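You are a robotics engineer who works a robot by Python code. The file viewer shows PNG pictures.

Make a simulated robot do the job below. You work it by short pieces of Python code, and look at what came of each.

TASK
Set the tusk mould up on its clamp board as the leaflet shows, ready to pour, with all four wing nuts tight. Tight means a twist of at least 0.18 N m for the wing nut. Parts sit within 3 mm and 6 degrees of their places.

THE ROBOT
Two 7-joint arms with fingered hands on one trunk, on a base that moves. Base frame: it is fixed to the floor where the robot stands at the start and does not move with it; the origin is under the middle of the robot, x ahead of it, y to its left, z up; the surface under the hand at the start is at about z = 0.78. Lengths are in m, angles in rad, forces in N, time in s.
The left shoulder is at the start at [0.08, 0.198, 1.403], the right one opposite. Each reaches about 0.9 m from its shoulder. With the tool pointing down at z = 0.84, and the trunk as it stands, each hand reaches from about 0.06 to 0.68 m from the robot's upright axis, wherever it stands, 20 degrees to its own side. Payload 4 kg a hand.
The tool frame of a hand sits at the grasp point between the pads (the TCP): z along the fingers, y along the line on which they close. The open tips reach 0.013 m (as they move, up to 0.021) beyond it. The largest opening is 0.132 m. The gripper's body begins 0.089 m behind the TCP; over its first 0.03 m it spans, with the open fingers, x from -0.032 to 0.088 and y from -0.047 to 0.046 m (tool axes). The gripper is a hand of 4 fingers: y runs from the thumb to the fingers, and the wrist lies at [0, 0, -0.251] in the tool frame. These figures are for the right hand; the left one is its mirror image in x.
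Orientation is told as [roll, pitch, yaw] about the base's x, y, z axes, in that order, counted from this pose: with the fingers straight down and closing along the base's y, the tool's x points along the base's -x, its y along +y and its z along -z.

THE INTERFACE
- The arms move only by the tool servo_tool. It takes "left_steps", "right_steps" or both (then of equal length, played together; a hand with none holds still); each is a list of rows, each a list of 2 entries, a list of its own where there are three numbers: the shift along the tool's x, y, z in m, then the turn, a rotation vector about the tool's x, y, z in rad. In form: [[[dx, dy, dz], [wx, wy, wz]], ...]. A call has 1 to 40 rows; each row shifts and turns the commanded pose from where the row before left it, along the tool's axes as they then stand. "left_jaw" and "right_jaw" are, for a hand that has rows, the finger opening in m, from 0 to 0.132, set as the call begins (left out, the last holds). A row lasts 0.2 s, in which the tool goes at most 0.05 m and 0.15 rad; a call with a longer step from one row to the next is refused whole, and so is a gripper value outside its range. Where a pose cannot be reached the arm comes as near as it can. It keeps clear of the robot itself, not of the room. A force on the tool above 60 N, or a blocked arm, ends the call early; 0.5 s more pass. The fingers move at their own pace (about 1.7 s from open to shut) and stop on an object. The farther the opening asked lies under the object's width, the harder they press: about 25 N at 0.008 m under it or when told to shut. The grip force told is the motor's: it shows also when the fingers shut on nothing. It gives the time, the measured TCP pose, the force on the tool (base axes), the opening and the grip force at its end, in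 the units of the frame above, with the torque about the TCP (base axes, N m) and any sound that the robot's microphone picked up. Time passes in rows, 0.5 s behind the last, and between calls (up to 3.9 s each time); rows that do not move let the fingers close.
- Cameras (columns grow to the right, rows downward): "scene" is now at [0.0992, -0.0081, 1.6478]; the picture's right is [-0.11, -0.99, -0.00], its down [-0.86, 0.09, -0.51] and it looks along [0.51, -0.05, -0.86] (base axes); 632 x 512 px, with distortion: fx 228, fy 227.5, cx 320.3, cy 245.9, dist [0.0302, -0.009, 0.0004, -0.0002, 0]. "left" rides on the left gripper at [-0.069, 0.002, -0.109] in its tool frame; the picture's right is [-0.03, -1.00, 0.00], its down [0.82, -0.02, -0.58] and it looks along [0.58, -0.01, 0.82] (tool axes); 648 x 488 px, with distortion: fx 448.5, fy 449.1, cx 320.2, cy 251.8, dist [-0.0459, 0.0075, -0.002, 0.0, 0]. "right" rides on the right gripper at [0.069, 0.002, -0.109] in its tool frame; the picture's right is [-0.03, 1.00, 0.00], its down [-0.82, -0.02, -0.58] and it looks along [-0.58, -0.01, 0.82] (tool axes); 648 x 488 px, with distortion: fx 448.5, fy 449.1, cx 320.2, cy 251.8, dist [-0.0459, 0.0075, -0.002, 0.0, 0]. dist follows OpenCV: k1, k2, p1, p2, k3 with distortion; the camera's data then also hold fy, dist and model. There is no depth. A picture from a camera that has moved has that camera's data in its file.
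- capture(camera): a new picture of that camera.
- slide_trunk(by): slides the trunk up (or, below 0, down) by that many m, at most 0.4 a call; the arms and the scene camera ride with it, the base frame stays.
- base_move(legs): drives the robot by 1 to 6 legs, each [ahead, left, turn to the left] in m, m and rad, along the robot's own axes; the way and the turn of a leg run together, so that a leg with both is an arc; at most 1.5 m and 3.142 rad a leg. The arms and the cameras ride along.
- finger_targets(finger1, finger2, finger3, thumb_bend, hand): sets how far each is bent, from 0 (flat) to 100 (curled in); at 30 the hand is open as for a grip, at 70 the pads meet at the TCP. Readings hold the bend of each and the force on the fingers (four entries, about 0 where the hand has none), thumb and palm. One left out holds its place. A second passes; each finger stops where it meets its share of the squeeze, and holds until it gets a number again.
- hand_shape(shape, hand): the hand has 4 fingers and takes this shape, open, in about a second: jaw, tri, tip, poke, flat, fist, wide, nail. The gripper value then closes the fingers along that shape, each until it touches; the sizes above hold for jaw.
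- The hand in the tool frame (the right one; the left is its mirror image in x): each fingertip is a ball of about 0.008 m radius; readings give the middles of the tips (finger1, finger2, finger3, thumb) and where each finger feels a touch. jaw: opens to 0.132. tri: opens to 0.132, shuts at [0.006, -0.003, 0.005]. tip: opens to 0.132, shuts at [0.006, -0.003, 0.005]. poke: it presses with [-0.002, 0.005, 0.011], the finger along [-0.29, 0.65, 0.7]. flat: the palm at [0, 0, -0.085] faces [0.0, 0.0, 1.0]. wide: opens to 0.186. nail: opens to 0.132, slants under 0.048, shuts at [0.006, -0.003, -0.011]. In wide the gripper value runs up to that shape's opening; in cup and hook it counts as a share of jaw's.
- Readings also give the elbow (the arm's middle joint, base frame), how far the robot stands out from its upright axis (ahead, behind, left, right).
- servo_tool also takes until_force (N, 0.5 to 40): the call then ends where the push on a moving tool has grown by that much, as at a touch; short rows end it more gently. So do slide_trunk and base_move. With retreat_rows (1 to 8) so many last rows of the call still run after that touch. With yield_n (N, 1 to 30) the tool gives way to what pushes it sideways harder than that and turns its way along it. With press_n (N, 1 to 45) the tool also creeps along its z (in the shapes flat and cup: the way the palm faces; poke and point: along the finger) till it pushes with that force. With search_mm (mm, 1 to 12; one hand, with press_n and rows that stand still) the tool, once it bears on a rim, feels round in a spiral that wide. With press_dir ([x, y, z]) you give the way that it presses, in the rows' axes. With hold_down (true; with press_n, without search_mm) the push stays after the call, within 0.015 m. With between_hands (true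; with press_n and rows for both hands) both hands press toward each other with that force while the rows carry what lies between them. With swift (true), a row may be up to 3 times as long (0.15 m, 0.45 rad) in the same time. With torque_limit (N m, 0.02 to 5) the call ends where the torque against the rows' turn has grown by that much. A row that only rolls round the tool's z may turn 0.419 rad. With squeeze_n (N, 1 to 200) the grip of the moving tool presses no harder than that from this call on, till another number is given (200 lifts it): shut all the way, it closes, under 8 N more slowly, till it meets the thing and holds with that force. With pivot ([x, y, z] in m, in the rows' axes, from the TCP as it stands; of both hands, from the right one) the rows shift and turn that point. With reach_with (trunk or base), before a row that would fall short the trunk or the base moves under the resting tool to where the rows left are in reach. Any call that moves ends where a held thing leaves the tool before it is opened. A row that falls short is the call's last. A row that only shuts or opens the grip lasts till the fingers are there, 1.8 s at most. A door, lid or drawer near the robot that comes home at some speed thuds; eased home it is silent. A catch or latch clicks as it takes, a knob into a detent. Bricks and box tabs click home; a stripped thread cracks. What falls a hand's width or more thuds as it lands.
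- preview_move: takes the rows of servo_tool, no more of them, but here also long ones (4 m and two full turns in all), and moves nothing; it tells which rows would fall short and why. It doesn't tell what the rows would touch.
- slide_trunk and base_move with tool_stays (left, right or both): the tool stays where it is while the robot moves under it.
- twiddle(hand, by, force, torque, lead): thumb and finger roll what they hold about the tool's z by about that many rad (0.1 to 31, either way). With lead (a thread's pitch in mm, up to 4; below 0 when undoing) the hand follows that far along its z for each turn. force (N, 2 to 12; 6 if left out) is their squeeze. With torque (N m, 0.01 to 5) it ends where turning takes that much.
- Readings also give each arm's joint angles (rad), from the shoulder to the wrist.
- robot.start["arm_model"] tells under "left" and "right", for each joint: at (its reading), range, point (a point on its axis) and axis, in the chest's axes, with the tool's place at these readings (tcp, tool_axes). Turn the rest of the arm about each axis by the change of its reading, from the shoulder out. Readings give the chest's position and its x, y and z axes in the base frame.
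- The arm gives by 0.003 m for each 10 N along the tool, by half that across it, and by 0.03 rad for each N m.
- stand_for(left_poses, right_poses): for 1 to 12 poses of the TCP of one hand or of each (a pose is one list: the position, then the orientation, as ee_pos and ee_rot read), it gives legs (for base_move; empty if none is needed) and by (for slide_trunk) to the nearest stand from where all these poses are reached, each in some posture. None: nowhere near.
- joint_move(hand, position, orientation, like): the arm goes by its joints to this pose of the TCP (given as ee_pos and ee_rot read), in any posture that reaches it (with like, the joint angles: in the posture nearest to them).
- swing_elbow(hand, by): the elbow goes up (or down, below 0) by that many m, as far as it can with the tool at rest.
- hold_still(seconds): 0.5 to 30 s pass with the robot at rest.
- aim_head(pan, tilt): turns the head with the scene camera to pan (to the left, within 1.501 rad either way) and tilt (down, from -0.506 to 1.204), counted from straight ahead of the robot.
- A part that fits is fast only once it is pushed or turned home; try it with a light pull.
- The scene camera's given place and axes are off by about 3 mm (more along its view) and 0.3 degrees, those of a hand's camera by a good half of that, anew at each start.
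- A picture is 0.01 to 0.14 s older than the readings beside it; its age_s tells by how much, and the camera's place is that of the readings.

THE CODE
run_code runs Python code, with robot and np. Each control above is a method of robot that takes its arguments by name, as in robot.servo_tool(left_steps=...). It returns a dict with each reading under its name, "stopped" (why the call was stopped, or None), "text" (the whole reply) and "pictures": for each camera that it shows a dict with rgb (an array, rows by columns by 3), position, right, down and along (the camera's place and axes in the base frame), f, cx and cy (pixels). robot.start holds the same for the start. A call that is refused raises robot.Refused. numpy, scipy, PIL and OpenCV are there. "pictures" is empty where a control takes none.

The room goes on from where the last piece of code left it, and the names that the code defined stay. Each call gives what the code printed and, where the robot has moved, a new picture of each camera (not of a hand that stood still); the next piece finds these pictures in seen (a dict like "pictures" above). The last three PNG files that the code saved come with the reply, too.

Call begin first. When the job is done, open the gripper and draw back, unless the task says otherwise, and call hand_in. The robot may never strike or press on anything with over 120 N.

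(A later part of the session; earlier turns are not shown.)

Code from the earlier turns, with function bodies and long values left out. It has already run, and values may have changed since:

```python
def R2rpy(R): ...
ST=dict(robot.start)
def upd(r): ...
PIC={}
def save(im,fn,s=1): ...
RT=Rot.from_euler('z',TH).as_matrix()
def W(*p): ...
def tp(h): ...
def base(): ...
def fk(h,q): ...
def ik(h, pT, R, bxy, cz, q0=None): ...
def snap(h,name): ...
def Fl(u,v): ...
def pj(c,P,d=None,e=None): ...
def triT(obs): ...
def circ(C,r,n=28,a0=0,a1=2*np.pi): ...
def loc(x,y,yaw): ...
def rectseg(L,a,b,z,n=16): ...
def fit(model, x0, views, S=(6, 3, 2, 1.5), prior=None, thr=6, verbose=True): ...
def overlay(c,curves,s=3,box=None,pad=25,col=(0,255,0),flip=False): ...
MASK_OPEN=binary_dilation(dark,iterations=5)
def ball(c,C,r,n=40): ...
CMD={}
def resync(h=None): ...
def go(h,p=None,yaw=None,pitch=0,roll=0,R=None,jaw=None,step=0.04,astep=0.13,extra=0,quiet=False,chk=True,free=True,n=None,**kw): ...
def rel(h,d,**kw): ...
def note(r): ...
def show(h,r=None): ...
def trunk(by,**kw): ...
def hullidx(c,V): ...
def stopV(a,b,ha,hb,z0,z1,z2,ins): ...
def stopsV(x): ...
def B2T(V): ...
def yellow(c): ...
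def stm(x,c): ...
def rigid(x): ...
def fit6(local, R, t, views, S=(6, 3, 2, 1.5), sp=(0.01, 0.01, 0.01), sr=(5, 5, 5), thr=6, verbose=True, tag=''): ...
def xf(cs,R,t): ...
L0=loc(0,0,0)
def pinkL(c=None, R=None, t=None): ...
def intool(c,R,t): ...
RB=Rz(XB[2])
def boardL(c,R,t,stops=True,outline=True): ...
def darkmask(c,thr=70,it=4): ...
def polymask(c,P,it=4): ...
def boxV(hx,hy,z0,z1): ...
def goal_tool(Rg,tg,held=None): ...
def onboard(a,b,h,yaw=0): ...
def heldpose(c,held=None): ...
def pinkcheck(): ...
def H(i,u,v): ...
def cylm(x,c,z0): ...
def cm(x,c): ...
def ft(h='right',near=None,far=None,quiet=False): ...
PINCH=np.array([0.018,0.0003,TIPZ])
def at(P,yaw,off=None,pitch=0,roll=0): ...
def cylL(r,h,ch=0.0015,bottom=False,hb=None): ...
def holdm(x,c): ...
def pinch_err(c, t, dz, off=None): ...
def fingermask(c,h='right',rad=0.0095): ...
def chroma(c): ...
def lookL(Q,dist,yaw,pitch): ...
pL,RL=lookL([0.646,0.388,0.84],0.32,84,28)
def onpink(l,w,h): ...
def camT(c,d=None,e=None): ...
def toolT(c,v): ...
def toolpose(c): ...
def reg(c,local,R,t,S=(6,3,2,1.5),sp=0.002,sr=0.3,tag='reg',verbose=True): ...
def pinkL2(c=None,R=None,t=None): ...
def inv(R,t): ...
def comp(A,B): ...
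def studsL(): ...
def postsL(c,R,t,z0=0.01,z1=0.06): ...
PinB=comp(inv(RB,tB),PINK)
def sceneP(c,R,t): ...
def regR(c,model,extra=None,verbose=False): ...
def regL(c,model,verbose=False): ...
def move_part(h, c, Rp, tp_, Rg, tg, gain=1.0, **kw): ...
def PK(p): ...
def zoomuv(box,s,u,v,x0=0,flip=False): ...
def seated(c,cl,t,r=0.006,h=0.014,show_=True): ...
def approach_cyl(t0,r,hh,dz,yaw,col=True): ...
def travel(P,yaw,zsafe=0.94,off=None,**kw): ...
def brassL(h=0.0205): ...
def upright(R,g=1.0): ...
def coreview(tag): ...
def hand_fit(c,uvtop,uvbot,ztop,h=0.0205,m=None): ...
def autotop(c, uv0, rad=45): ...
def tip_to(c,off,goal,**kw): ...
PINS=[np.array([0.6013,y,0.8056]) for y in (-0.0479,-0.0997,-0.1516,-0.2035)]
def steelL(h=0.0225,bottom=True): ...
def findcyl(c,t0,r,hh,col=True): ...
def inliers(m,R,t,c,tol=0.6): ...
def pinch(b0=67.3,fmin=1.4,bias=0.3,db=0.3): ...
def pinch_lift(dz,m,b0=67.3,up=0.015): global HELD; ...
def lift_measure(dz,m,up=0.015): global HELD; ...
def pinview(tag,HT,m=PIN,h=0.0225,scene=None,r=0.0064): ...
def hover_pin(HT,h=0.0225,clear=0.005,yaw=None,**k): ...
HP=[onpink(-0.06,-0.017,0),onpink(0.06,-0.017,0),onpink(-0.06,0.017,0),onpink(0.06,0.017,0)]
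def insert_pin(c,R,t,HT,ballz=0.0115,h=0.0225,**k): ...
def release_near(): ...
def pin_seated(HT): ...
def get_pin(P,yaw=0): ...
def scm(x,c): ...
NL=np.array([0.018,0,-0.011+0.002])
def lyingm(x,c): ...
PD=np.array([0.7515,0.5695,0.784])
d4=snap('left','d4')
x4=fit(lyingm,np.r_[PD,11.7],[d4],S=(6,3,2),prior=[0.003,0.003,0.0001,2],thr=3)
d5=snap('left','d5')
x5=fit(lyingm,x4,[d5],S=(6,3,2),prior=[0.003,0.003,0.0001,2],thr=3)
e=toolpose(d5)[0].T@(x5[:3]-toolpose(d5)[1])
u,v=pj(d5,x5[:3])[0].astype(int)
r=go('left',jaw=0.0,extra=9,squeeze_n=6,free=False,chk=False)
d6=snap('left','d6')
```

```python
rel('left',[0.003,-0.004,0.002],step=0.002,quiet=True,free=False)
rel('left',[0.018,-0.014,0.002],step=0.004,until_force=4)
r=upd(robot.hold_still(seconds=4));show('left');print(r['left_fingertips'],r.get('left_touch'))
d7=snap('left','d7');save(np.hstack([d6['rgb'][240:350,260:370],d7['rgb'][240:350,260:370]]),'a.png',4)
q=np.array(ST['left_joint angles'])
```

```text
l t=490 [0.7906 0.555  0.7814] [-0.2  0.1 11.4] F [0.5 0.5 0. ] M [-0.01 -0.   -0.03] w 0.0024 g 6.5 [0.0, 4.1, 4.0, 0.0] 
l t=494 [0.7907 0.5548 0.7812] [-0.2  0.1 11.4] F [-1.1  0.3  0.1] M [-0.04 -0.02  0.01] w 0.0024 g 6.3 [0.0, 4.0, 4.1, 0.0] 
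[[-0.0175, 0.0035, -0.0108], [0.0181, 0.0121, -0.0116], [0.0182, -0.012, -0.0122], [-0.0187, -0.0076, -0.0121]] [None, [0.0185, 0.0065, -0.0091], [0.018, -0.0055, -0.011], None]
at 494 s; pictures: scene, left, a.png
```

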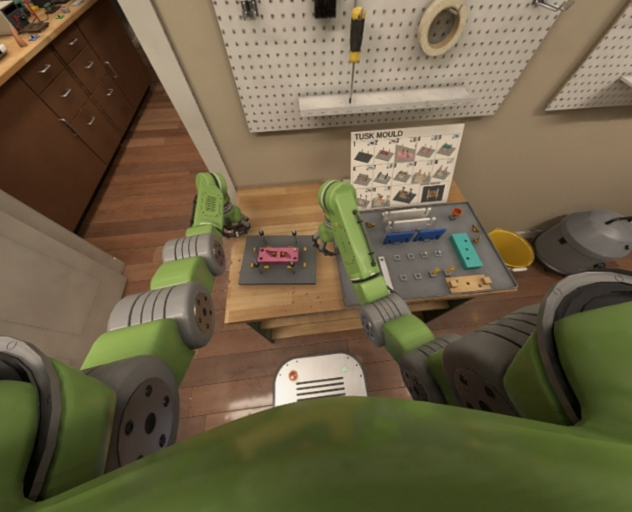

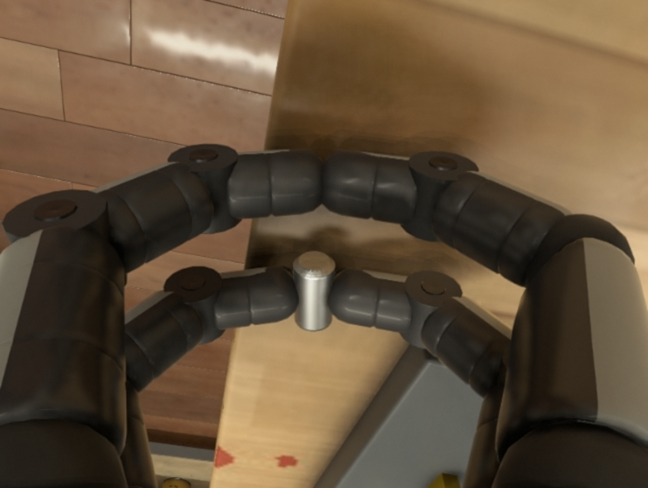

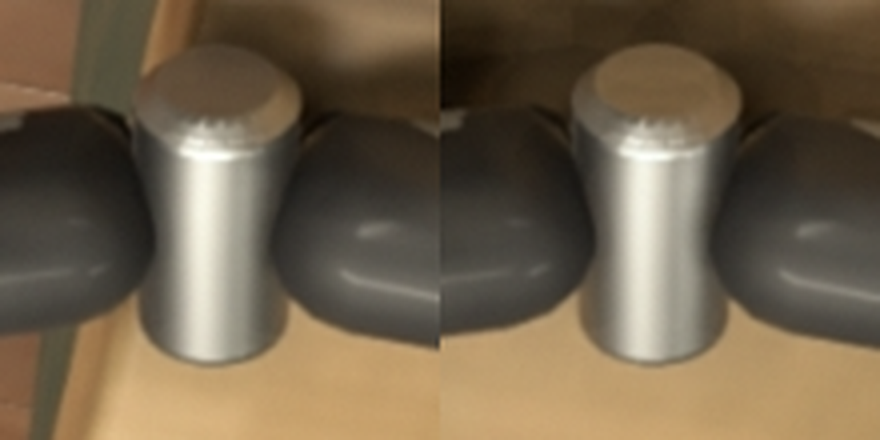

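```python
rel('left',[0,0,0.03],step=0.008,quiet=True);rel('left',[-0.03,-0.02,0.10],step=0.02,quiet=True)
trunk(0.06);rel('right',[0,0,0.03],quiet=True);go('right',[0.62,-0.25,0.97],0,quiet=True)
PINL=np.array([0.020,0,-0.0055])
b=base()[0];cz=ST['chest position'][2];q=np.array(ST['left_joint angles']);print(cz,tp('left'))
WP=[([0.68,0.33,0.97],0,0),([0.64,0.18,0.95],-20,-15),([0.61,0.10,0.92],-40,-40),([0.59,0.05,0.89],-55,-62),([0.575,0.013,0.87],-65,-80),([0.575,0.013,0.806],-65,-80)]
for p,yaw,pit in WP:
    a=at(p,yaw,off=PINL,pitch=pit);q,e,mg=ik('left',a['p'],RT@a['R'],b,cz,q);P=np.array(fk('left',q)[2])+[b[0],b[1],cz];print(p,yaw,pit,q.round(2),round(e,4),round(mg,2),P[3].round(2),P[5].round(2))
```

```text
chest z 1.3594 
1.375 (array([0.76  , 0.5332, 0.9734]), array([ 0.0573,  0.0573, 11.4228]))
[0.68, 0.33, 0.97] 0 0 [-0.3   0.21  1.    0.59  2.34  2.25 -2.07] 0.0 0.53 [0.41 0.42 1.18] [0.7  0.33 1.22]
[0.64, 0.18, 0.95] -20 -15 [-0.64  0.25  0.5   1.19  2.35  2.09 -2.01] 0.0 0.51 [0.36 0.37 1.11] [0.6  0.2  1.19]
[0.61, 0.1, 0.92] -40 -40 [-0.79  0.18  0.08  1.64  2.67  1.42 -1.88] 0.0 0.19 [0.29 0.41 1.06] [0.5  0.19 1.12]
[0.59, 0.05, 0.89] -55 -62 [-0.91  0.17 -0.21  1.68  2.86  0.66 -1.67] 0.0351 0.0 [0.25 0.44 1.04] [0.44 0.19 1.03]
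[0.575, 0.013, 0.87] -65 -80 [-0.77  0.08  0.1   1.12  1.9  -0.43 -0.2 ] 0.0 0.55 [0.27 0.43 1.05] [0.47 0.23 0.93]
[0.575, 0.013, 0.806] -65 -80 [-0.77  0.28 -0.02  0.75  2.49 -0.59 -0.75] 0.0 0.37 [0.3  0.4  1.06] [0.47 0.23 0.87]
at 502 s; pictures: scene, right, left
```

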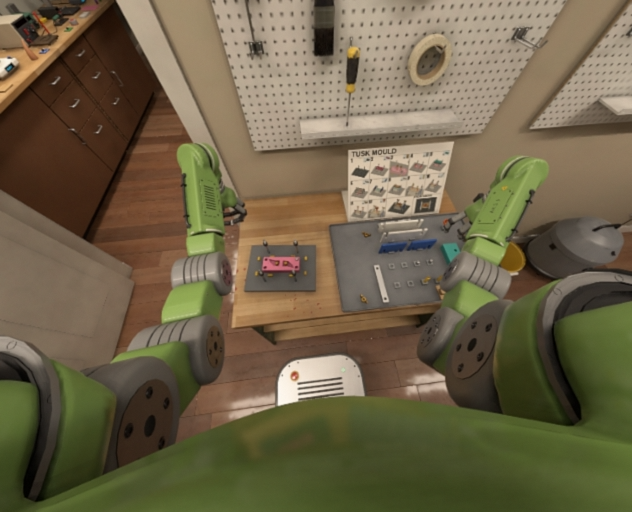

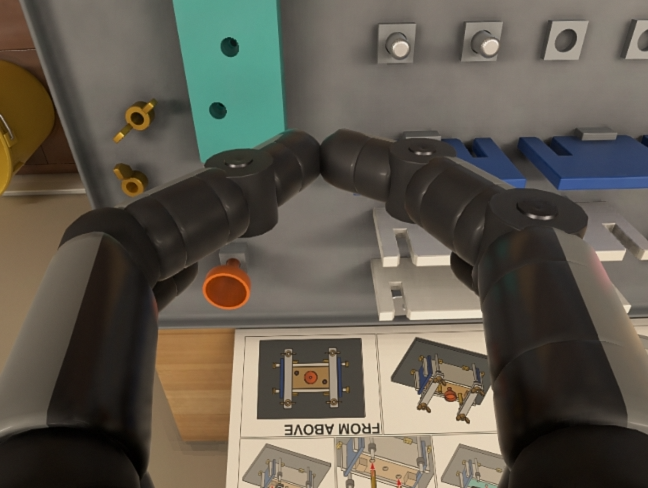

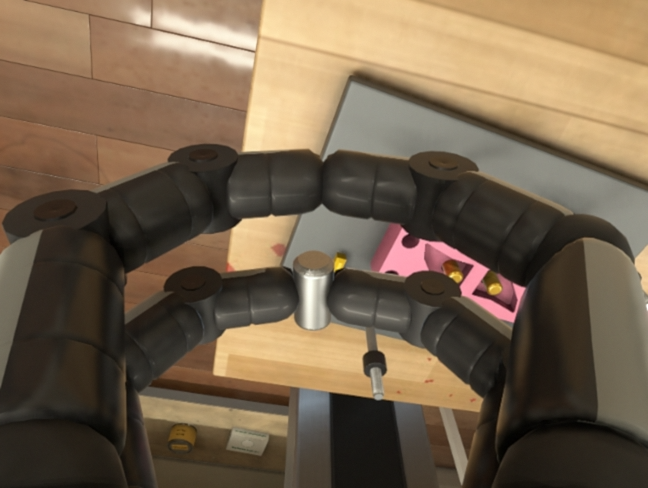

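```python
for p,yaw,pit in [([0.68,0.33,0.98],0,0),([0.64,0.16,0.97],-20,-15),([0.61,0.08,0.95],-35,-42)]:
    go('left',**at(p,yaw,off=PINL,pitch=pit),quiet=True,step=0.03)
show('left');q=np.array(ST['left_joint angles']);print(q)
b=base()[0];cz=ST['chest position'][2]
a=at([0.565,0.013,0.93],-70,off=PINL,pitch=-80)
q2,e,mg=ik('left',a['p'],RT@a['R'],b,cz,[-0.77,0.08,0.1,1.12,1.9,-0.43,-0.2]);print(q2,e,mg)
for s_ in np.linspace(0,1,6):
    p,R,P=fk('left',q+s_*(q2-q));print((p+[b[0],b[1],cz]).round(3),R[:,2].round(2),(P[5]+[b[0],b[1],cz]).round(2))
```

```text
l t=508 [0.6237 0.07   0.9593] [ -0.2 -41.9 -34.7] F [-0.7  1.1  0. ] M [-0.01  0.03  0.01] w 0.0023 g 6.0 [0.1, 3.6, 3.8, 0.1] 
[-0.862  0.087  0.346  1.55   2.524  1.508 -1.761]
[-0.7368 -0.0405  0.2311  1.3502  1.4074 -0.5838  0.412 ] 1.2596791484622952e-07 0.6848412074617559
[0.62  0.073 0.962] [ 0.55 -0.38 -0.74] [0.48 0.17 1.15]
[0.696 0.103 1.001] [ 0.84 -0.3  -0.46] [0.49 0.18 1.12]
[0.722 0.102 1.051] [ 0.92 -0.36 -0.14] [0.49 0.19 1.08]
[0.699 0.068 1.072] [ 0.83 -0.55  0.07] [0.49 0.21 1.05]
[0.643 0.023 1.038] [ 0.62 -0.79  0.06] [0.49 0.22 1.02]
[0.568 0.005 0.949] [ 0.34 -0.93 -0.17] [0.48 0.24 0.99]
at 508 s; pictures: scene, left
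```

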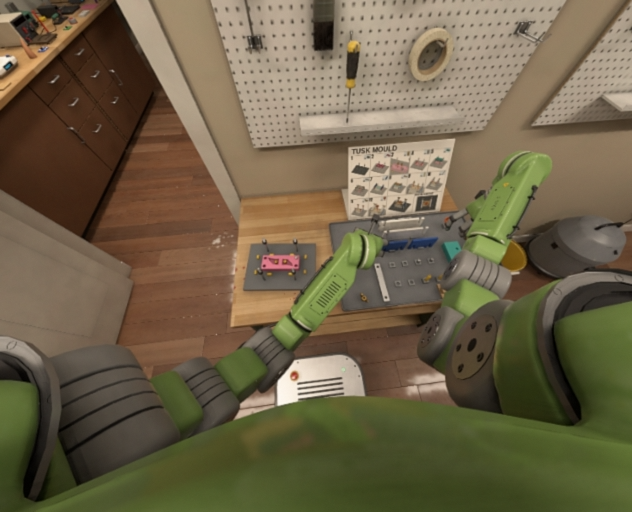

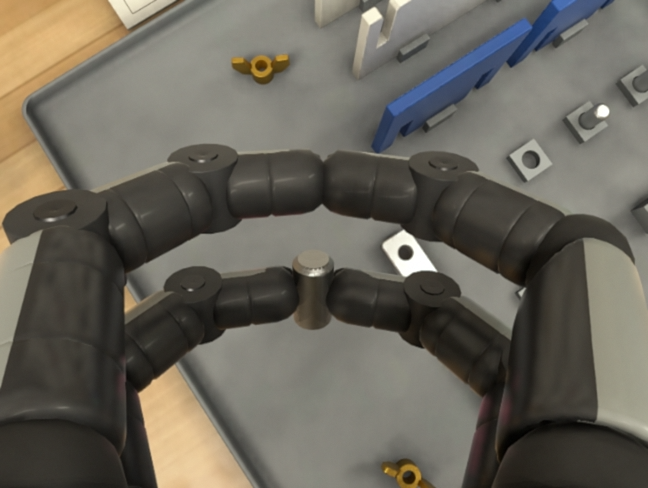

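```python
r=upd(robot.joint_move(hand='left',position=list(W(a['p'])),orientation=list(R2rpy(RT@a['R'])),like=list(q2)));resync();show('left');print(ST['left_joint angles'])
go('right',[0.56,-0.14,0.93],90,-15,jaw=0.132,quiet=True)
go('left',**at([0.565,0.013,0.85],-70,off=PINL,pitch=-80),step=0.01,quiet=True,until_force=4)
go('left',**at([0.565,0.013,0.818],-70,off=PINL,pitch=-80),step=0.005,until_force=4,extra=2);print(ST['left_joint angles'])
c=snap('right','e1');cl=snap('left','e2')
u,v=pj(c,[0.565,0.013,0.81])[0].astype(int)
save(overlay(c,[circ([0.565,0.013,0.7923],0.006)],4,box=[u-110,v-60,u+110,v+110],flip=True),'a.png')
```

```text
l t=511 [0.5673 0.0059 0.948 ] [ -1.4 -79.8 -68.6] F [-0.3 -0.4  0. ] M [-0.    0.01 -0.01] w 0.0027 g 6.0 [0.0, 3.5, 3.6, 0.1] 
[-0.74, -0.094, 0.302, 1.337, 1.395, -0.576, 0.424]
l t=521 [0.5684 0.0033 0.8365] [  1.4 -80.  -71.3] F [-0.1 -0.1 -0.3] M [ 0.02 -0.01 -0.02] w 0.0027 g 5.5 [0.1, 3.3, 3.5, 0.0] 
[-0.742, 0.211, -0.07, 1.019, 2.126, -0.593, -0.396]
at 521 s; pictures: scene, right, left, a.png
```

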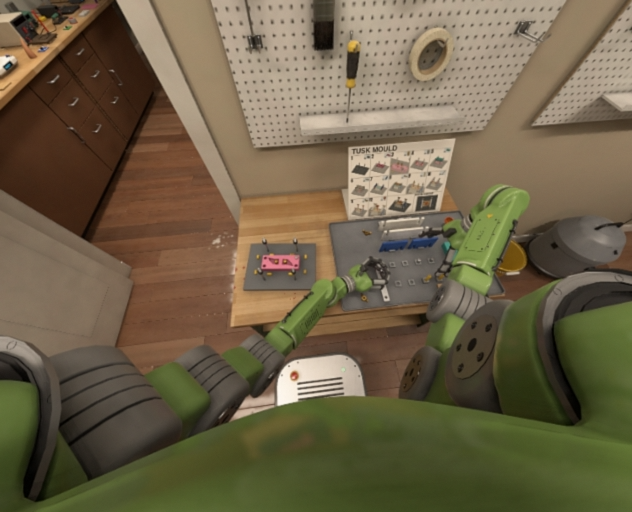

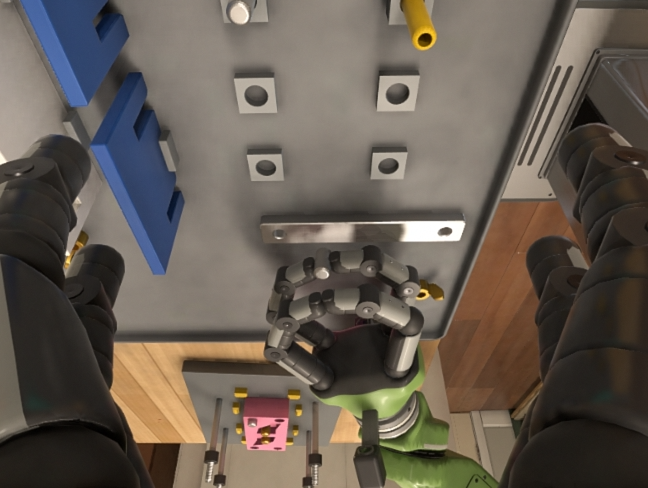

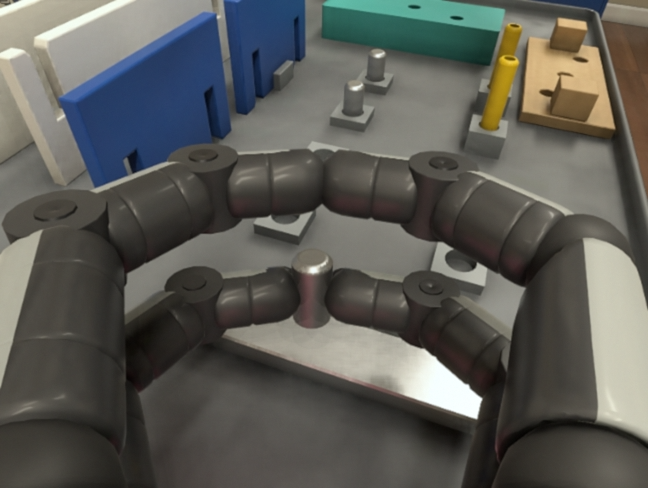

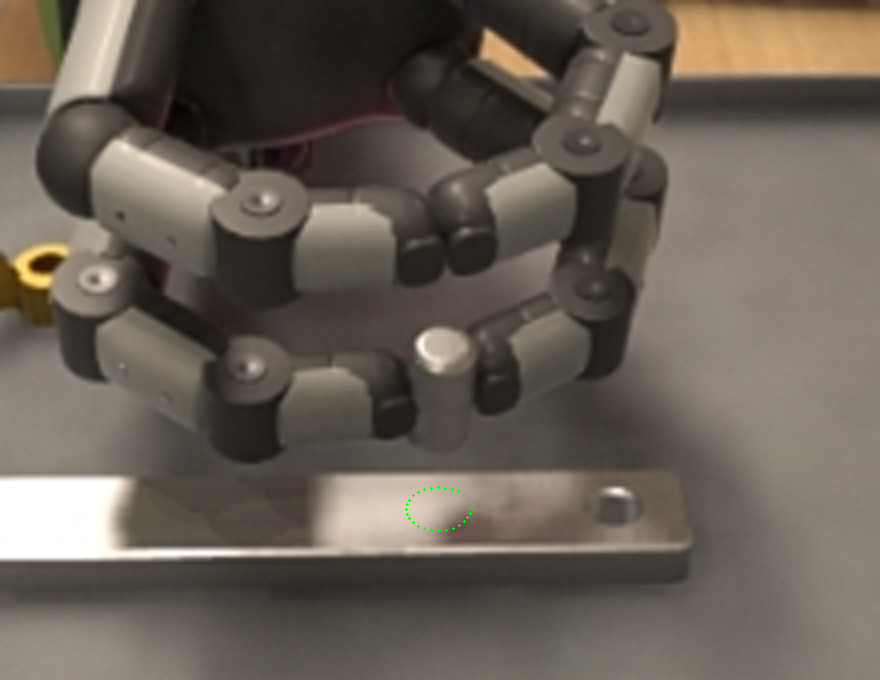

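```python
bx=[u-110,v-60,u+110,v+110]
P,e=triT([(c,zoomuv(bx,4,444,347,0,True)),(cl,(313,260))]);print('top',P,e)
Rt,tt=toolpose(cl);axp=-Rt[:,0];print('axis',axp,'foot',P-axp*0.024)
foot=P-axp*0.024
r=rel('left',[0.565-foot[0],0.0135-foot[1],0.7923+0.004-foot[2]],step=0.003,until_force=3.5,extra=1)
r=rel('left',[0,0,-0.007],step=0.0007,until_force=2.5,chk=False,free=False);print(r.get('left_touch'))
c=snap('right','e1');cl=snap('left','e2')
save(overlay(c,[circ([0.565,0.013,0.7923],0.006)],4,box=[u-70,v-40,u+70,v+70],flip=True),'a.png')
```

```text
top [0.5665 0.0102 0.8321] [[-0.2, 0.1], [0.5, 0.2]]
axis [ 0.0553 -0.1616  0.9853] foot [0.5652 0.0141 0.8085]
l t=522 [0.5702 0.0047 0.8276] [  1.4 -80.  -71.3] F [ 0.4 -0.1 -0.8] M [ 0.04 -0.02 -0.01] w 0.0027 g 5.3 [0.1, 3.4, 3.4, 0.0] 
l t=524 [0.5683 0.0031 0.822 ] [  1.6 -79.9 -71.5] F [ 1.   0.6 -0.8] M [-0.01 -0.02 -0.01] w 0.0027 g 6.2 [0.0, 3.6, 3.8, 0.0] stopped in row 8 (left hand): the force on the tool changed by as much as was asked; the c
[None, [0.0193, 0.006, -0.0102], [0.0178, -0.0053, -0.0101], None]
at 524 s; pictures: scene, left, a.png
```

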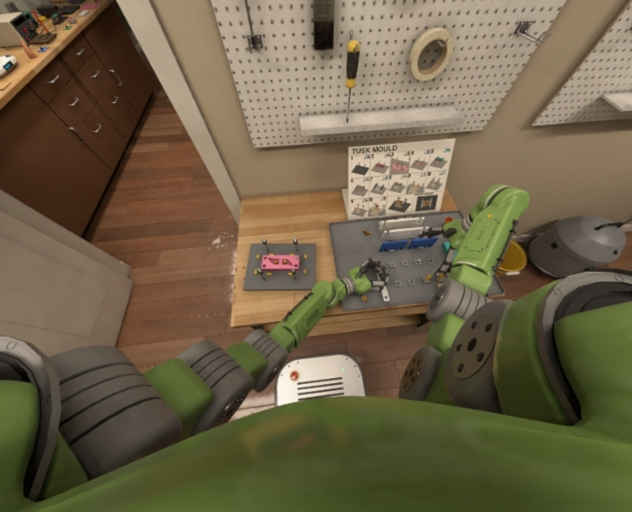

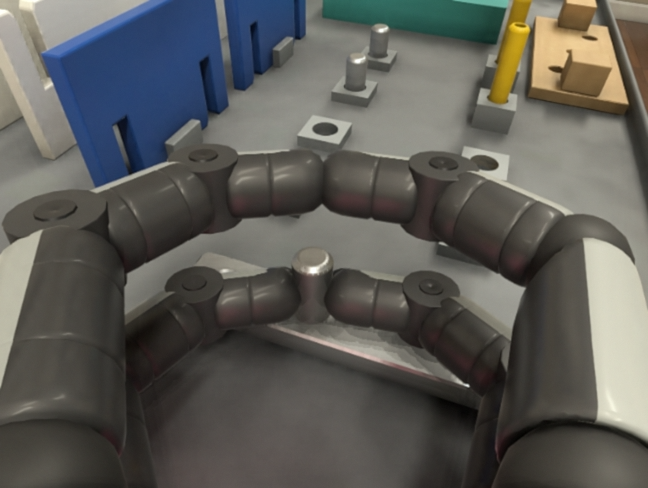

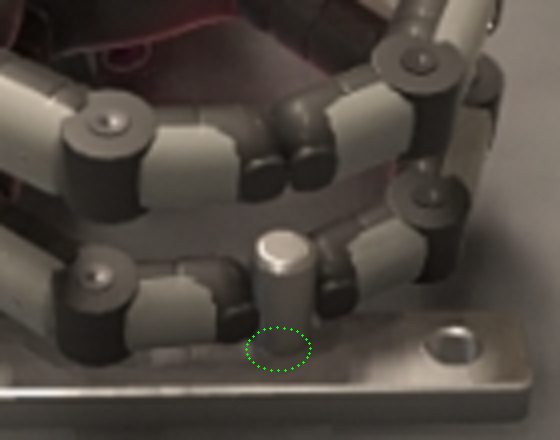

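```python
go('left',jaw=0.026,extra=7,free=False,chk=False)
c=snap('right','e1');im1=overlay(c,[circ([0.565,0.013,0.7923],0.006)],3,box=[u-70,v-40,u+70,v+70],flip=True);cl=snap('left','e2')
save(im1,'a.png')
```

```text
l t=527 [0.5684 0.0031 0.8225] [  1.4 -80.  -71.4] F [-0.1 -0.2 -0.4] M [ 0.03 -0.    0.01] w 0.0247 g 0.0 [0.1, 0.0, 0.0, 0.0]
at 527 s; pictures: scene, left, a.png
```

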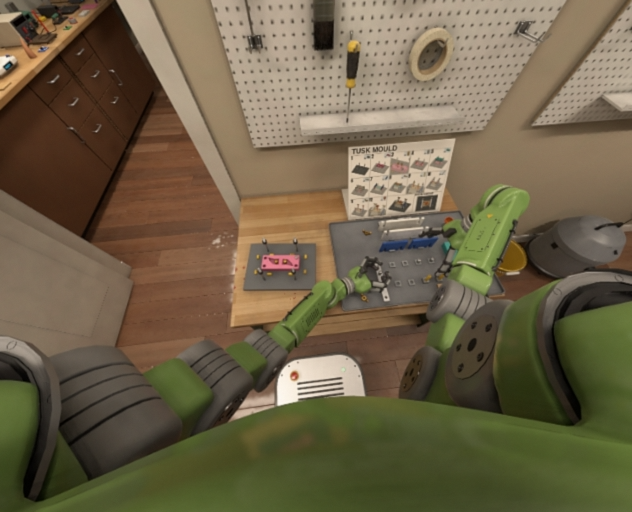

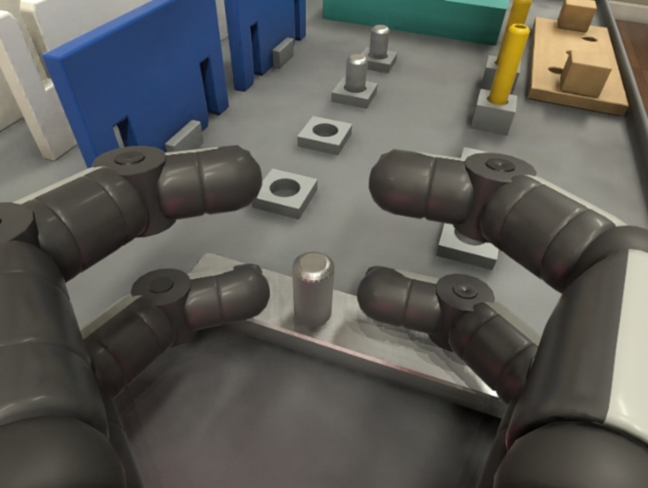

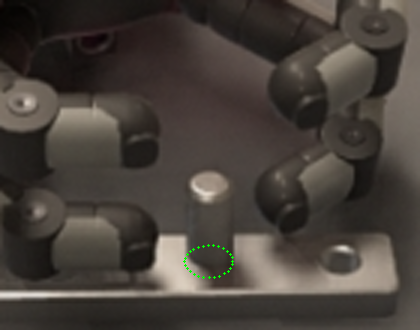

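```python
rel('left',[0,0,0.03],step=0.005,quiet=True);rel('left',[0,0,0.09],step=0.02,quiet=True)
a=at([0.61,0.08,0.95],-35,off=PINL,pitch=-42)
r=upd(robot.joint_move(hand='left',position=list(W(a['p'])),orientation=list(R2rpy(RT@a['R'])),like=list(q)));resync();show('left')
r=upd(robot.hand_shape(shape='jaw',hand='left'))
go('left',[0.66,0.33,0.99],0,0,quiet=True);go('left',[0.67,0.62,0.99],84,28,quiet=True)
PLW=pL+[0.004,0.04,0.012]
go('left',PLW,R=RL,quiet=True)
c=snap('right','e3');P0=findcyl(c,[0.5645,0.013,0.8163],0.006,0.02,False);print(P0)
trunk(-0.05,tool_stays='both');show('left');show('right')
```

```text
l t=533 [0.6246 0.0692 0.9599] [ -0.3 -41.9 -35. ] F [ 0.3 -0.3  0.3] M [-0.02  0.01  0.  ] w 0.0248 g 0.1 [0.0, 0.0, 0.0, 0.0] 
[0.5649 0.0149 0.8163]
   NOTE: right hand out of reach, approached as far as the arm can: row 1
chest z 1.36 
l t=543 [0.6654 0.601  0.9316] [-0.  28.  84.2] F [0.2 0.5 0.3] M [ 0.02 -0.01  0.03] w 0.1319 g 0.2 [0.0, 0.1, 0.0, 0.0] 
   NOTE: right hand out of reach, approached as far as the arm can: row 1
r t=543 [ 0.5644 -0.1404  0.9303] [ -0.1 -15.   90.4] F [-0.4  0.2  0.5] M [0.01 0.04 0.02] w 0.1315 g 0.0 [0.0, 0.0, 0.0, 0.0] 
   NOTE: right hand out of reach, approached as far as the arm can: row 1
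at 543 s; pictures: scene, left
```

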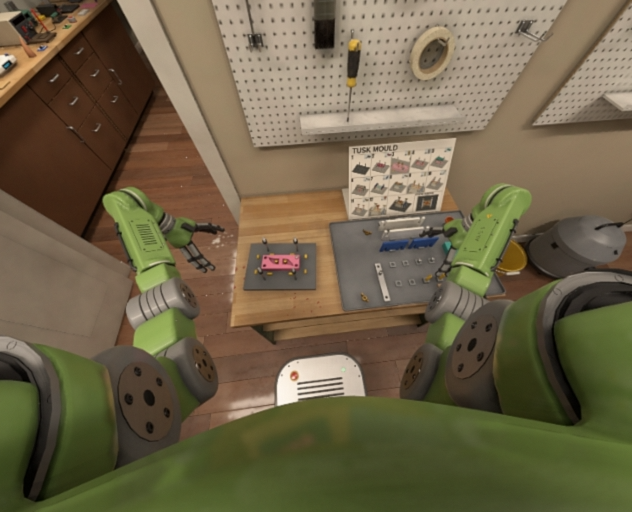

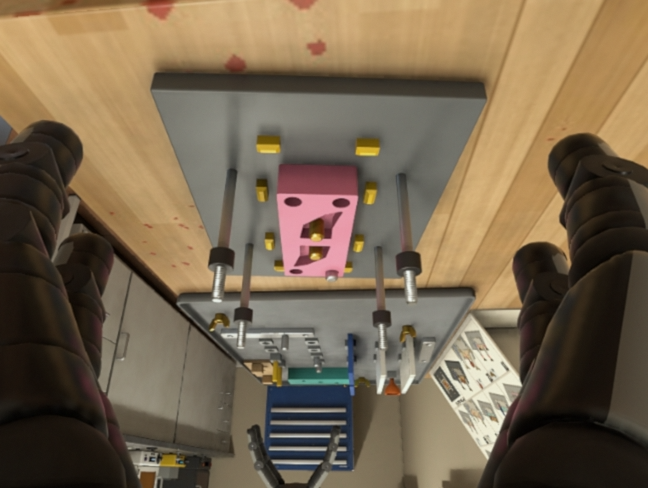

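```python
P0=np.array([0.5648,0.014,0.816])
go('right',[0.58,-0.05,0.92],45,0,quiet=True)
travel(P0+[0,0,0.04],0,zsafe=0.90)
go('right',jaw=0.026,extra=8,squeeze_n=5,quiet=True)
c,t=approach_cyl(P0,0.006,0.02,0.004,0,col=False)
m=steelL(0.0225,True);save(overlay(c,xf(m(c,np.eye(3),t),np.eye(3),t),5,box=[270,90,380,200]),'a.png')
```

```text
top [0.5653 0.0153 0.816 ] err [  1.3373   0.3276 -16.0769]
top [0.5633 0.0145 0.816 ] err [-1.3025  0.1845 -0.4194]
top [0.5659 0.0144 0.816 ] err [ 0.6434 -0.4338 -1.5769]
top [0.5648 0.0145 0.816 ] err [0.7289 0.165  0.1052]
at 556 s; pictures: scene, right, a.png
```

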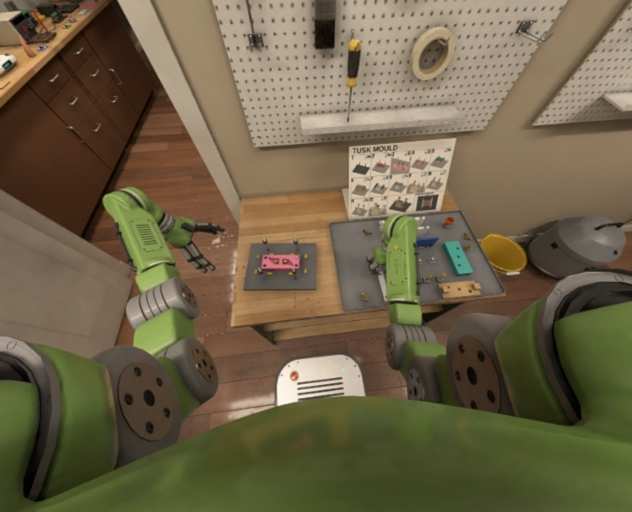

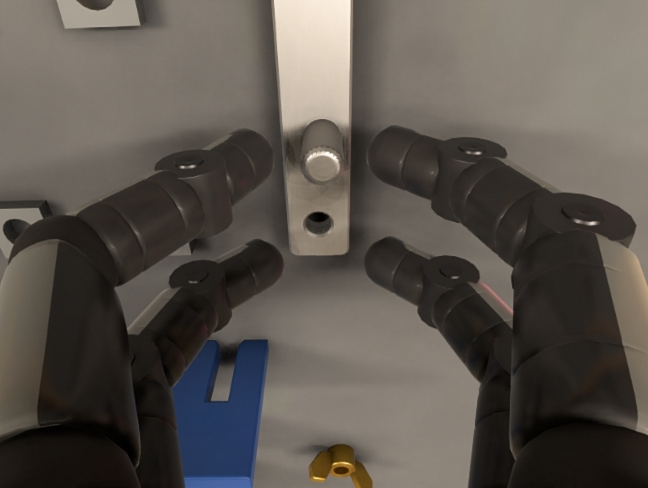

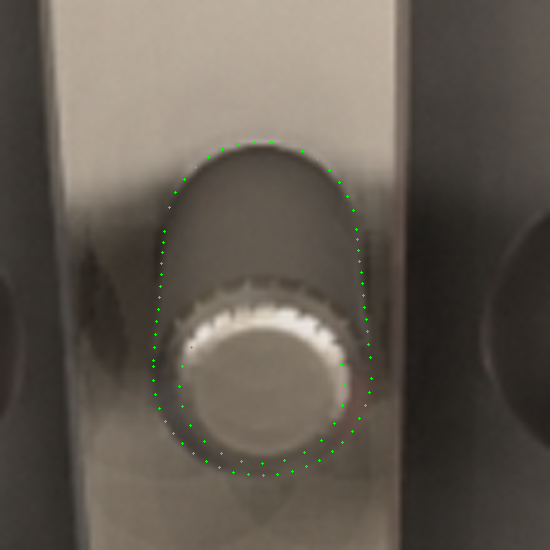

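```python
def steelL(h=0.0225,bottom=True):
    def f(c,R,t):
        cs=cylL(0.006,h,bottom=True)(c,R,t)
        if c['hand']=='left': return [cs[0],cs[1],cs[3]]
        o=R.T@(camT(c)[0]-t);a=np.arctan2(o[1],o[0])
        return [cs[0],cs[1],cs[2],circ([0,0,0],0.0042,16,a+1.0,a+2*np.pi-1.0)]+([cs[3]] if bottom else [])
    return f
PIN=steelL()
rel('right',[0.0004,0,0],quiet=True,extra=1)
r=go('right',jaw=0.007,extra=6,squeeze_n=5,free=False,quiet=True);print(r['right_finger forces'],r.get('right_touch'))
ft(far=45,quiet=True)
save(lift_measure(0.004,PIN),'c.png',0.7)
for i in range(3): ft(far=45,quiet=True)
rel('right',[0,0,0.06],quiet=True)
def base_to(y,x=0.135):
    b,hd=base();r=upd(robot.base_move(legs=[[float(x-b[0]),float(y-b[1]),float(-np.radians(hd))]],tool_stays='left'));note(r);resync();print('base',base(),r['stopped'] or '',tp('left')[0])
base_to(0.45)
def sceneP(c,R,t):
    cs=xf(pinkL(),*PinB)
    if c['hand']=='left': return cs+rectseg(L0,0.1,0.135,0,16)+studsL()
    return cs+postsL(c,R,t,0.015,0.06)+rectseg(L0,0.1,0.135,0,24)
def pinview(tag,HT,m=None,h=0.0225,scene=None,r=0.0064):
    scene=scene or sceneP;m=m or PIN
    cl=regL(snap('left','L1'),scene);c=snap('right','k4');R,t=heldpose(c)
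    c=regR(c,scene,extra=polymask(c,np.vstack([circ(t+R@[0,0,-k],0.0065)[0] for k in (0,h)]),2));c['mask']=fingermask(c,rad=0.0078)
    R,t=heldpose(c)
    R,t=fit6(m,R,t,[c],S=(2,1.5),sp=(0.0003,0.0003,0.0001),sr=(0.6,0.6,0.01),thr=3,verbose=False)
    bot=t+R@[0,0,-h];print(tag,'top-hole',(RB.T@(t-HT)*1000).round(1),'bottom-hole',(RB.T@(bot-HT)*1000).round(1),'inl',inliers(m,R,t,c),'fix',((toolT(c,[0,0,0])-CMD['right'][0])*1000).round(1))
    u,v=pj(cl,bot)[0].astype(int)
    im=np.hstack([overlay(c,xf(m(c,R,t),R,t)+[circ(HT,r,16)],4,box=[275,85,375,195]),overlay(cl,xf(m(cl,R,t),R,t)+[circ(HT,r,12)],8,box=[u-28,v-27,u+28,v+28],flip=True)])
    save(im,'a.png');return c,R,t,im
c,R,t=hover_pin(HP[1],clear=0.004);print(ST['right_joint angles'])
```

```text
[4.2, 0.1, 0.1, 0.0, 4.1, 0.0] [[0.0171, 0.0056, 0.005], None, None, [0.0192, -0.0057, 0.0055]]
r t=562 [0.584  0.0143 0.8731] [0.2 0.2 0.1] F [0.4 0.4 0.8] M [-0.01 -0.01  0.  ] w 0.0084 g 4.2 [4.1, 0.0, 0.0, 4.1] 
held [17.1114 -0.0356  3.0023] tilt [-0.141  -0.9004] inl 39
base (array([0.1342, 0.4427]), np.float64(0.0781960349125726))  [0.6663 0.5965 0.9302]
hover top-hole [-1.   1.3 31.1] bottom-hole [-1.3  1.7  8.6] inl 44 fix [-0.9  0.2 -0.1]
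hover top-hole [ 0.   0.1 26.1] bottom-hole [-0.   0.3  3.6] inl 44 fix [-1.1 -0.1 -0.5]
[-0.396, 0.41, 0.237, 1.063, 2.409, 2.107, 1.365]
at 579 s; pictures: scene, right, left, c.png, a.png
```

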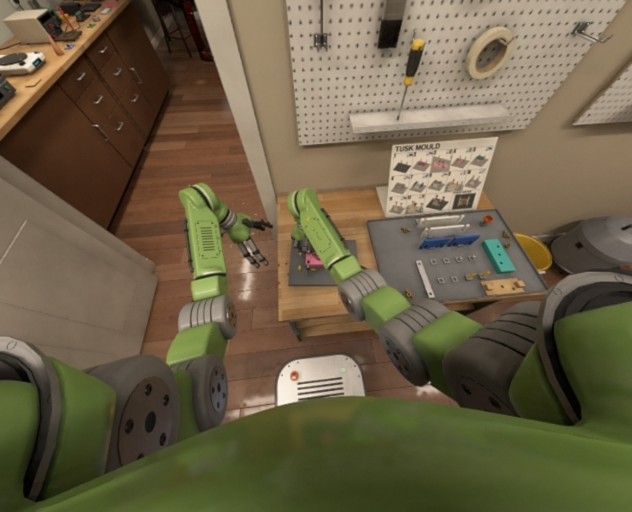

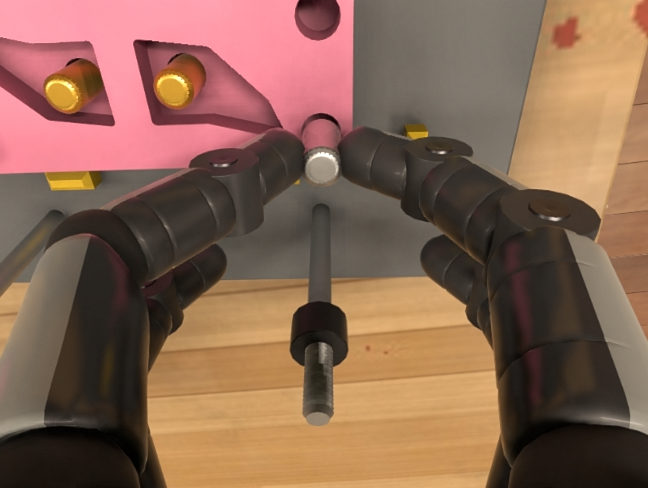

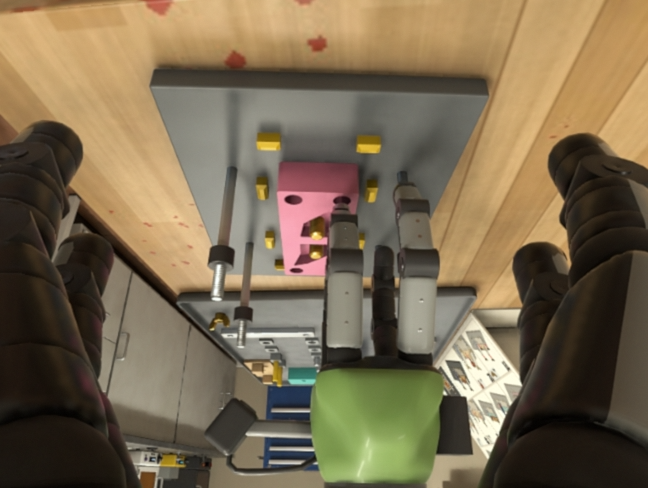

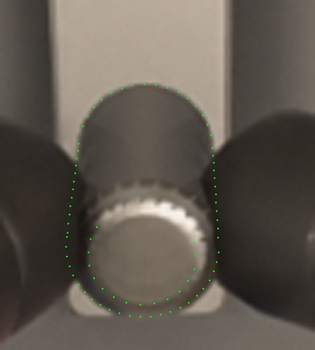

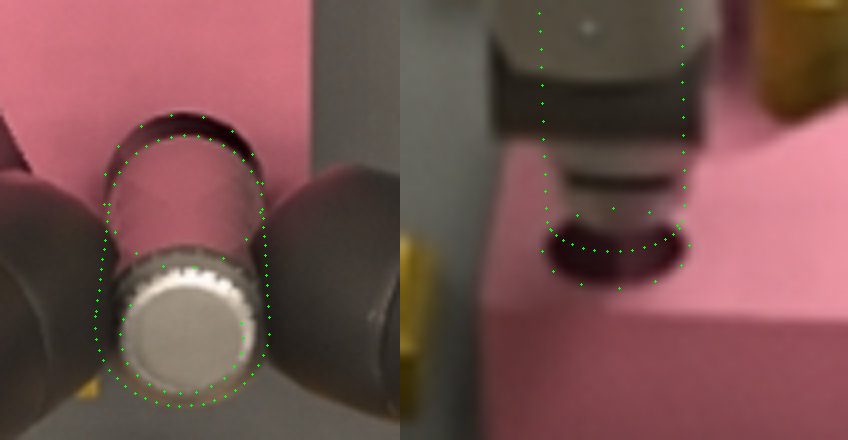

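```python
def insert_pin(c,R,t,HT,ballz=0.0112,h=0.0225,stage=0.003,bias=np.zeros(3),**k):
    uv0=pj(c,t)[0];inl0=None
    for i in range(9):
        bot=t+R@[0,0,-h];e=HT+bias-bot;left=HT[2]+ballz-toolT(c,PINCH)[2]
        if left>-0.001: break
        lat=e[:2]*0.6*(np.abs(e[:2])>0.0003)
        if np.abs(e[:2]).max()>0.0012 and -e[2]>0.0005: dz=0
        else: dz=max(left,-(stage if -e[2]>-0.004 else 0.006))
        r=rel('right',[lat[0],lat[1],dz],step=0.001,until_force=3,chk=False,extra=1,quiet=True)
        if r['stopped']: show('right');c,R,t,im=pinview('stop',HT,h=h,**k);return c,R,t,False
        c,R,t,im=pinview('in',HT,h=h,**k)
        u,v=uv0.round().astype(int);patch=c['rgb'][v-12:v+14,u-12:u+12].astype(float).mean(2)
        if inl0 is None: inl0=patch
        cc=np.corrcoef(patch.ravel(),inl0.ravel())[0,1]
        if cc<0.5: print('pin moved in the pinch',cc);return c,R,t,False
    return c,R,t,True
c,R,t,ok=insert_pin(c,R,t,HP[1],bias=RB@[0.0004,0,0]);print(ok)
```

```text
in top-hole [ 0.6 -0.4 24.3] bottom-hole [ 0.5 -0.2  1.8] inl 44 fix [-0.9 -0.2  0.5]
in top-hole [ 0.4 -0.9 21.3] bottom-hole [ 0.3 -0.7 -1.2] inl 43 fix [-0.8 -0.1  0.3]
in top-hole [ 0.6 -0.7 17.6] bottom-hole [ 1.1 -0.3 -4.9] inl 44 fix [-0.4 -0.3 -0.5]
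in top-hole [-0.2 -0.9 14.9] bottom-hole [ 0.1 -0.2 -7.6] inl 37 fix [-0.8 -0.3 -0.8]
True
at 583 s; pictures: scene, right, a.png
```

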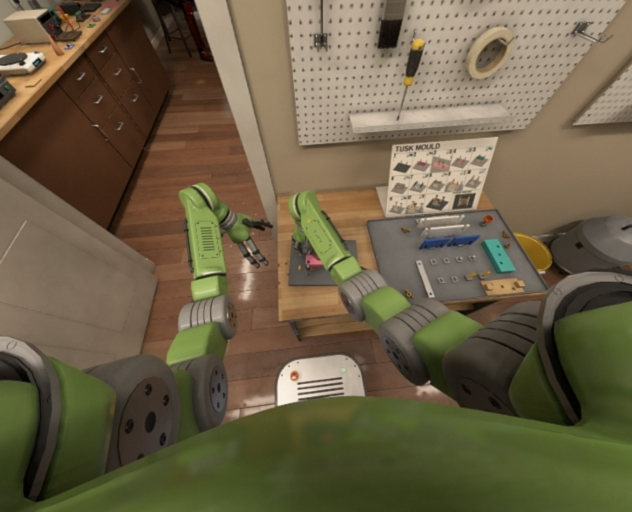

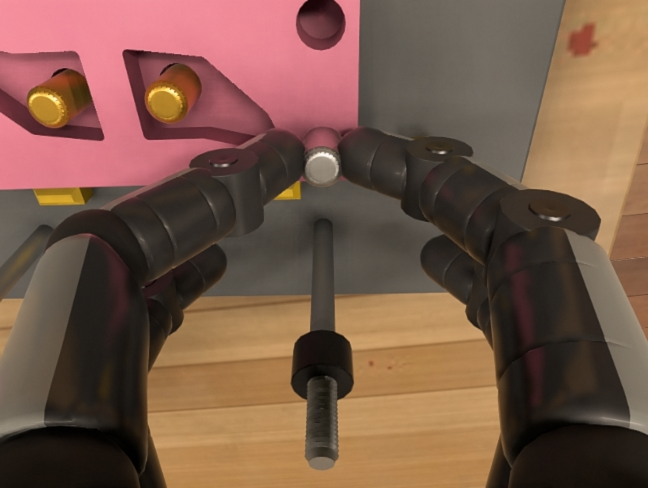

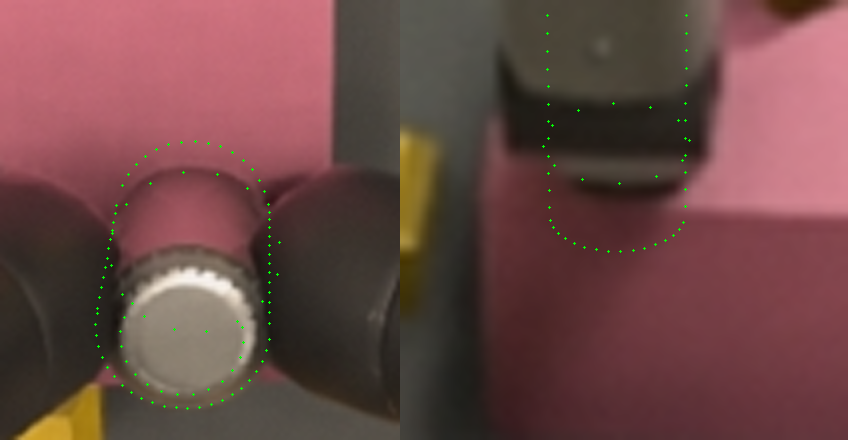

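```python
release_near();save(pin_seated(HP[1]),'b.png')
for k in ('tray0','tray1','r0','t1'): PIC[k]['hand']='right';PIC[k]['mask']=MASK_OPEN
P,e=triT([(PIC['tray0'],Fl(1010-648,375)),(PIC['tray1'],Fl(1642-1296,170)),(PIC['r0'],(236,187))]);print(P,e)
def tealm(x,c=None):
    L=loc(*x[:3]);return rectseg(L,x[7],x[8],x[3],16)+[circ(L(s*x[4],-s*x[5],x[3]),x[6],16) for s in (1,0,-1)]
xt=fit(tealm,[P[0],P[1],0,P[2],0.036,0.011,0.005,0.07,0.028],[PIC[k] for k in ('tray0','tray1','r0')],S=(8,4,2))
rel('right',[0,0,0.07],quiet=True);base_to(0.25)
def get_pin(P,yaw=0):
    travel(P+[0,0,0.04],yaw)
    go('right',jaw=0.024,extra=5,squeeze_n=5,quiet=True)
    c,t=approach_cyl(P,0.006,0.0164,0.0035,yaw,col=False)
    r=go('right',jaw=0.007,extra=6,squeeze_n=5,free=False,quiet=True);print(r['right_finger forces'],r.get('right_touch'))
    ft(far=45,quiet=True)
    im=lift_measure(0.0035,PIN)
    for i in range(2): ft(far=45,quiet=True)
    print(ST['right_bend']);return im
save(get_pin(PINS[2]),'c.png',0.7)
```

```text
released [64.0, 46.0, 45.0, 63.0] [0.0, 0.0, 0.1, 0.0, 0.1, 0.0]
pin top if 10 mm proud [ 58.1 -16.   10. ]
[ 0.5961 -0.3013  0.8098] [[-0.3, -0.0], [0.1, 1.7], [0.3, -1.3]]
fit [ 0.5963 -0.3013 -0.698   0.8096  0.0358  0.012   0.0052  0.0698  0.028 ] n 319 of 336 med 0.35
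base (array([0.1399, 0.2557]), np.float64(0.3073791529649005))  [0.6663 0.6004 0.9295]
top [ 0.602  -0.1517  0.8056] err [ -1.0784  -1.0889 -14.2797]
top [ 0.6017 -0.1518  0.8056] err [1.432  1.0375 1.3368]
top [ 0.602  -0.1516  0.8056] err [ 0.8464 -0.1819  0.9054]
top [ 0.6019 -0.1514  0.8056] err [-1.0448  0.6895  0.888 ]
[4.3, 0.0, 0.0, 0.0, 4.3, 0.0] [[0.0186, 0.0061, 0.0051], None, None, [0.019, -0.0057, 0.0051]]
r t=608 [ 0.6193 -0.1513  0.8646] [-0.  -0.2  0. ] F [-0.  -0.4 -0.5] M [ 0.   -0.02  0.01] w 0.0088 g 4.3 [4.2, 0.0, 0.0, 4.3] 
held [18.4675  0.6458  3.5046] tilt [-0.3634  0.4001] inl 41
[68.0, 57.0, 57.0, 67.0]
at 610 s; pictures: scene, right, b.png, c.png
```

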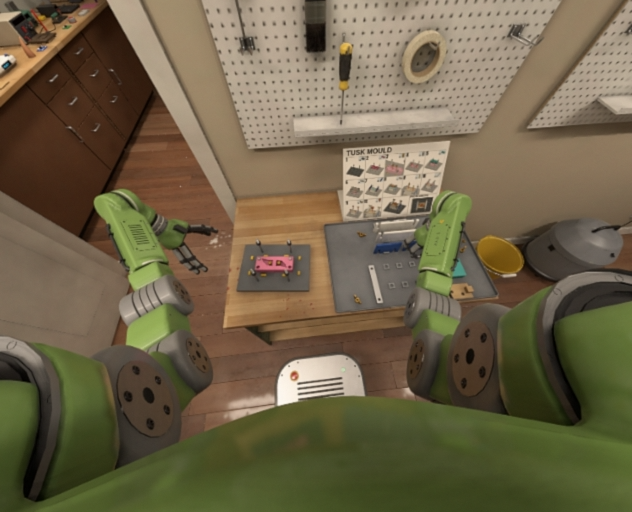

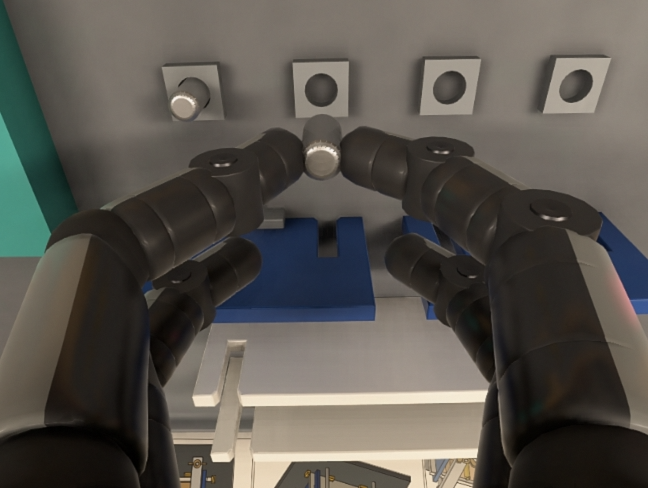

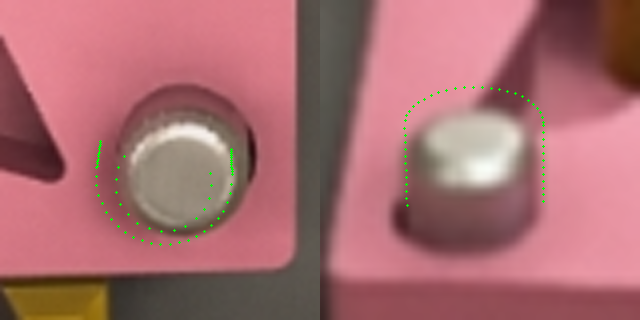

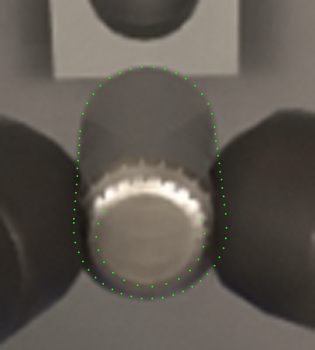

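```python
rel('right',[0,0,0.07],quiet=True);base_to(0.42)
c,R,t=hover_pin(HP[2],clear=0.004)
c,R,t,ok=insert_pin(c,R,t,HP[2]);print(ok)
```

```text
base (array([0.1354, 0.423 ]), np.float64(-0.26557864216592164))  [0.6667 0.6045 0.93  ]
hover top-hole [-2.8  0.5 35.3] bottom-hole [-2.9  0.9 12.8] inl 43 fix [-2.6  1.1 -0.7]
hover top-hole [ 0.5  0.3 27.3] bottom-hole [0.6 0.4 4.8] inl 45 fix [-1.7  1.3  0.2]
hover top-hole [-0.  -1.5 26.3] bottom-hole [ 0.  -1.3  3.8] inl 48 fix [-2.  -0.   0.1]
hover top-hole [-0.   0.2 26.3] bottom-hole [0.  0.4 3.8] inl 46 fix [-1.5  0.9 -0.1]
in top-hole [-0.5  0.1 23.6] bottom-hole [-0.9  0.4  1.1] inl 42 fix [-1.6  1.1 -0.2]
in top-hole [-0.2  0.3 20.1] bottom-hole [ 0.4  0.3 -2.4] inl 48 fix [-1.6  1.2 -0.6]
in top-hole [-0.2 -0.5 17.9] bottom-hole [-0.  -0.3 -4.6] inl 34 fix [-1.3  0.7  0.2]
in top-hole [-0.3  0.  14.8] bottom-hole [ 0.3  0.1 -7.7] inl 32 fix [-1.4  0.9  0.2]
True
at 631 s; pictures: scene, right, left, a.png
```

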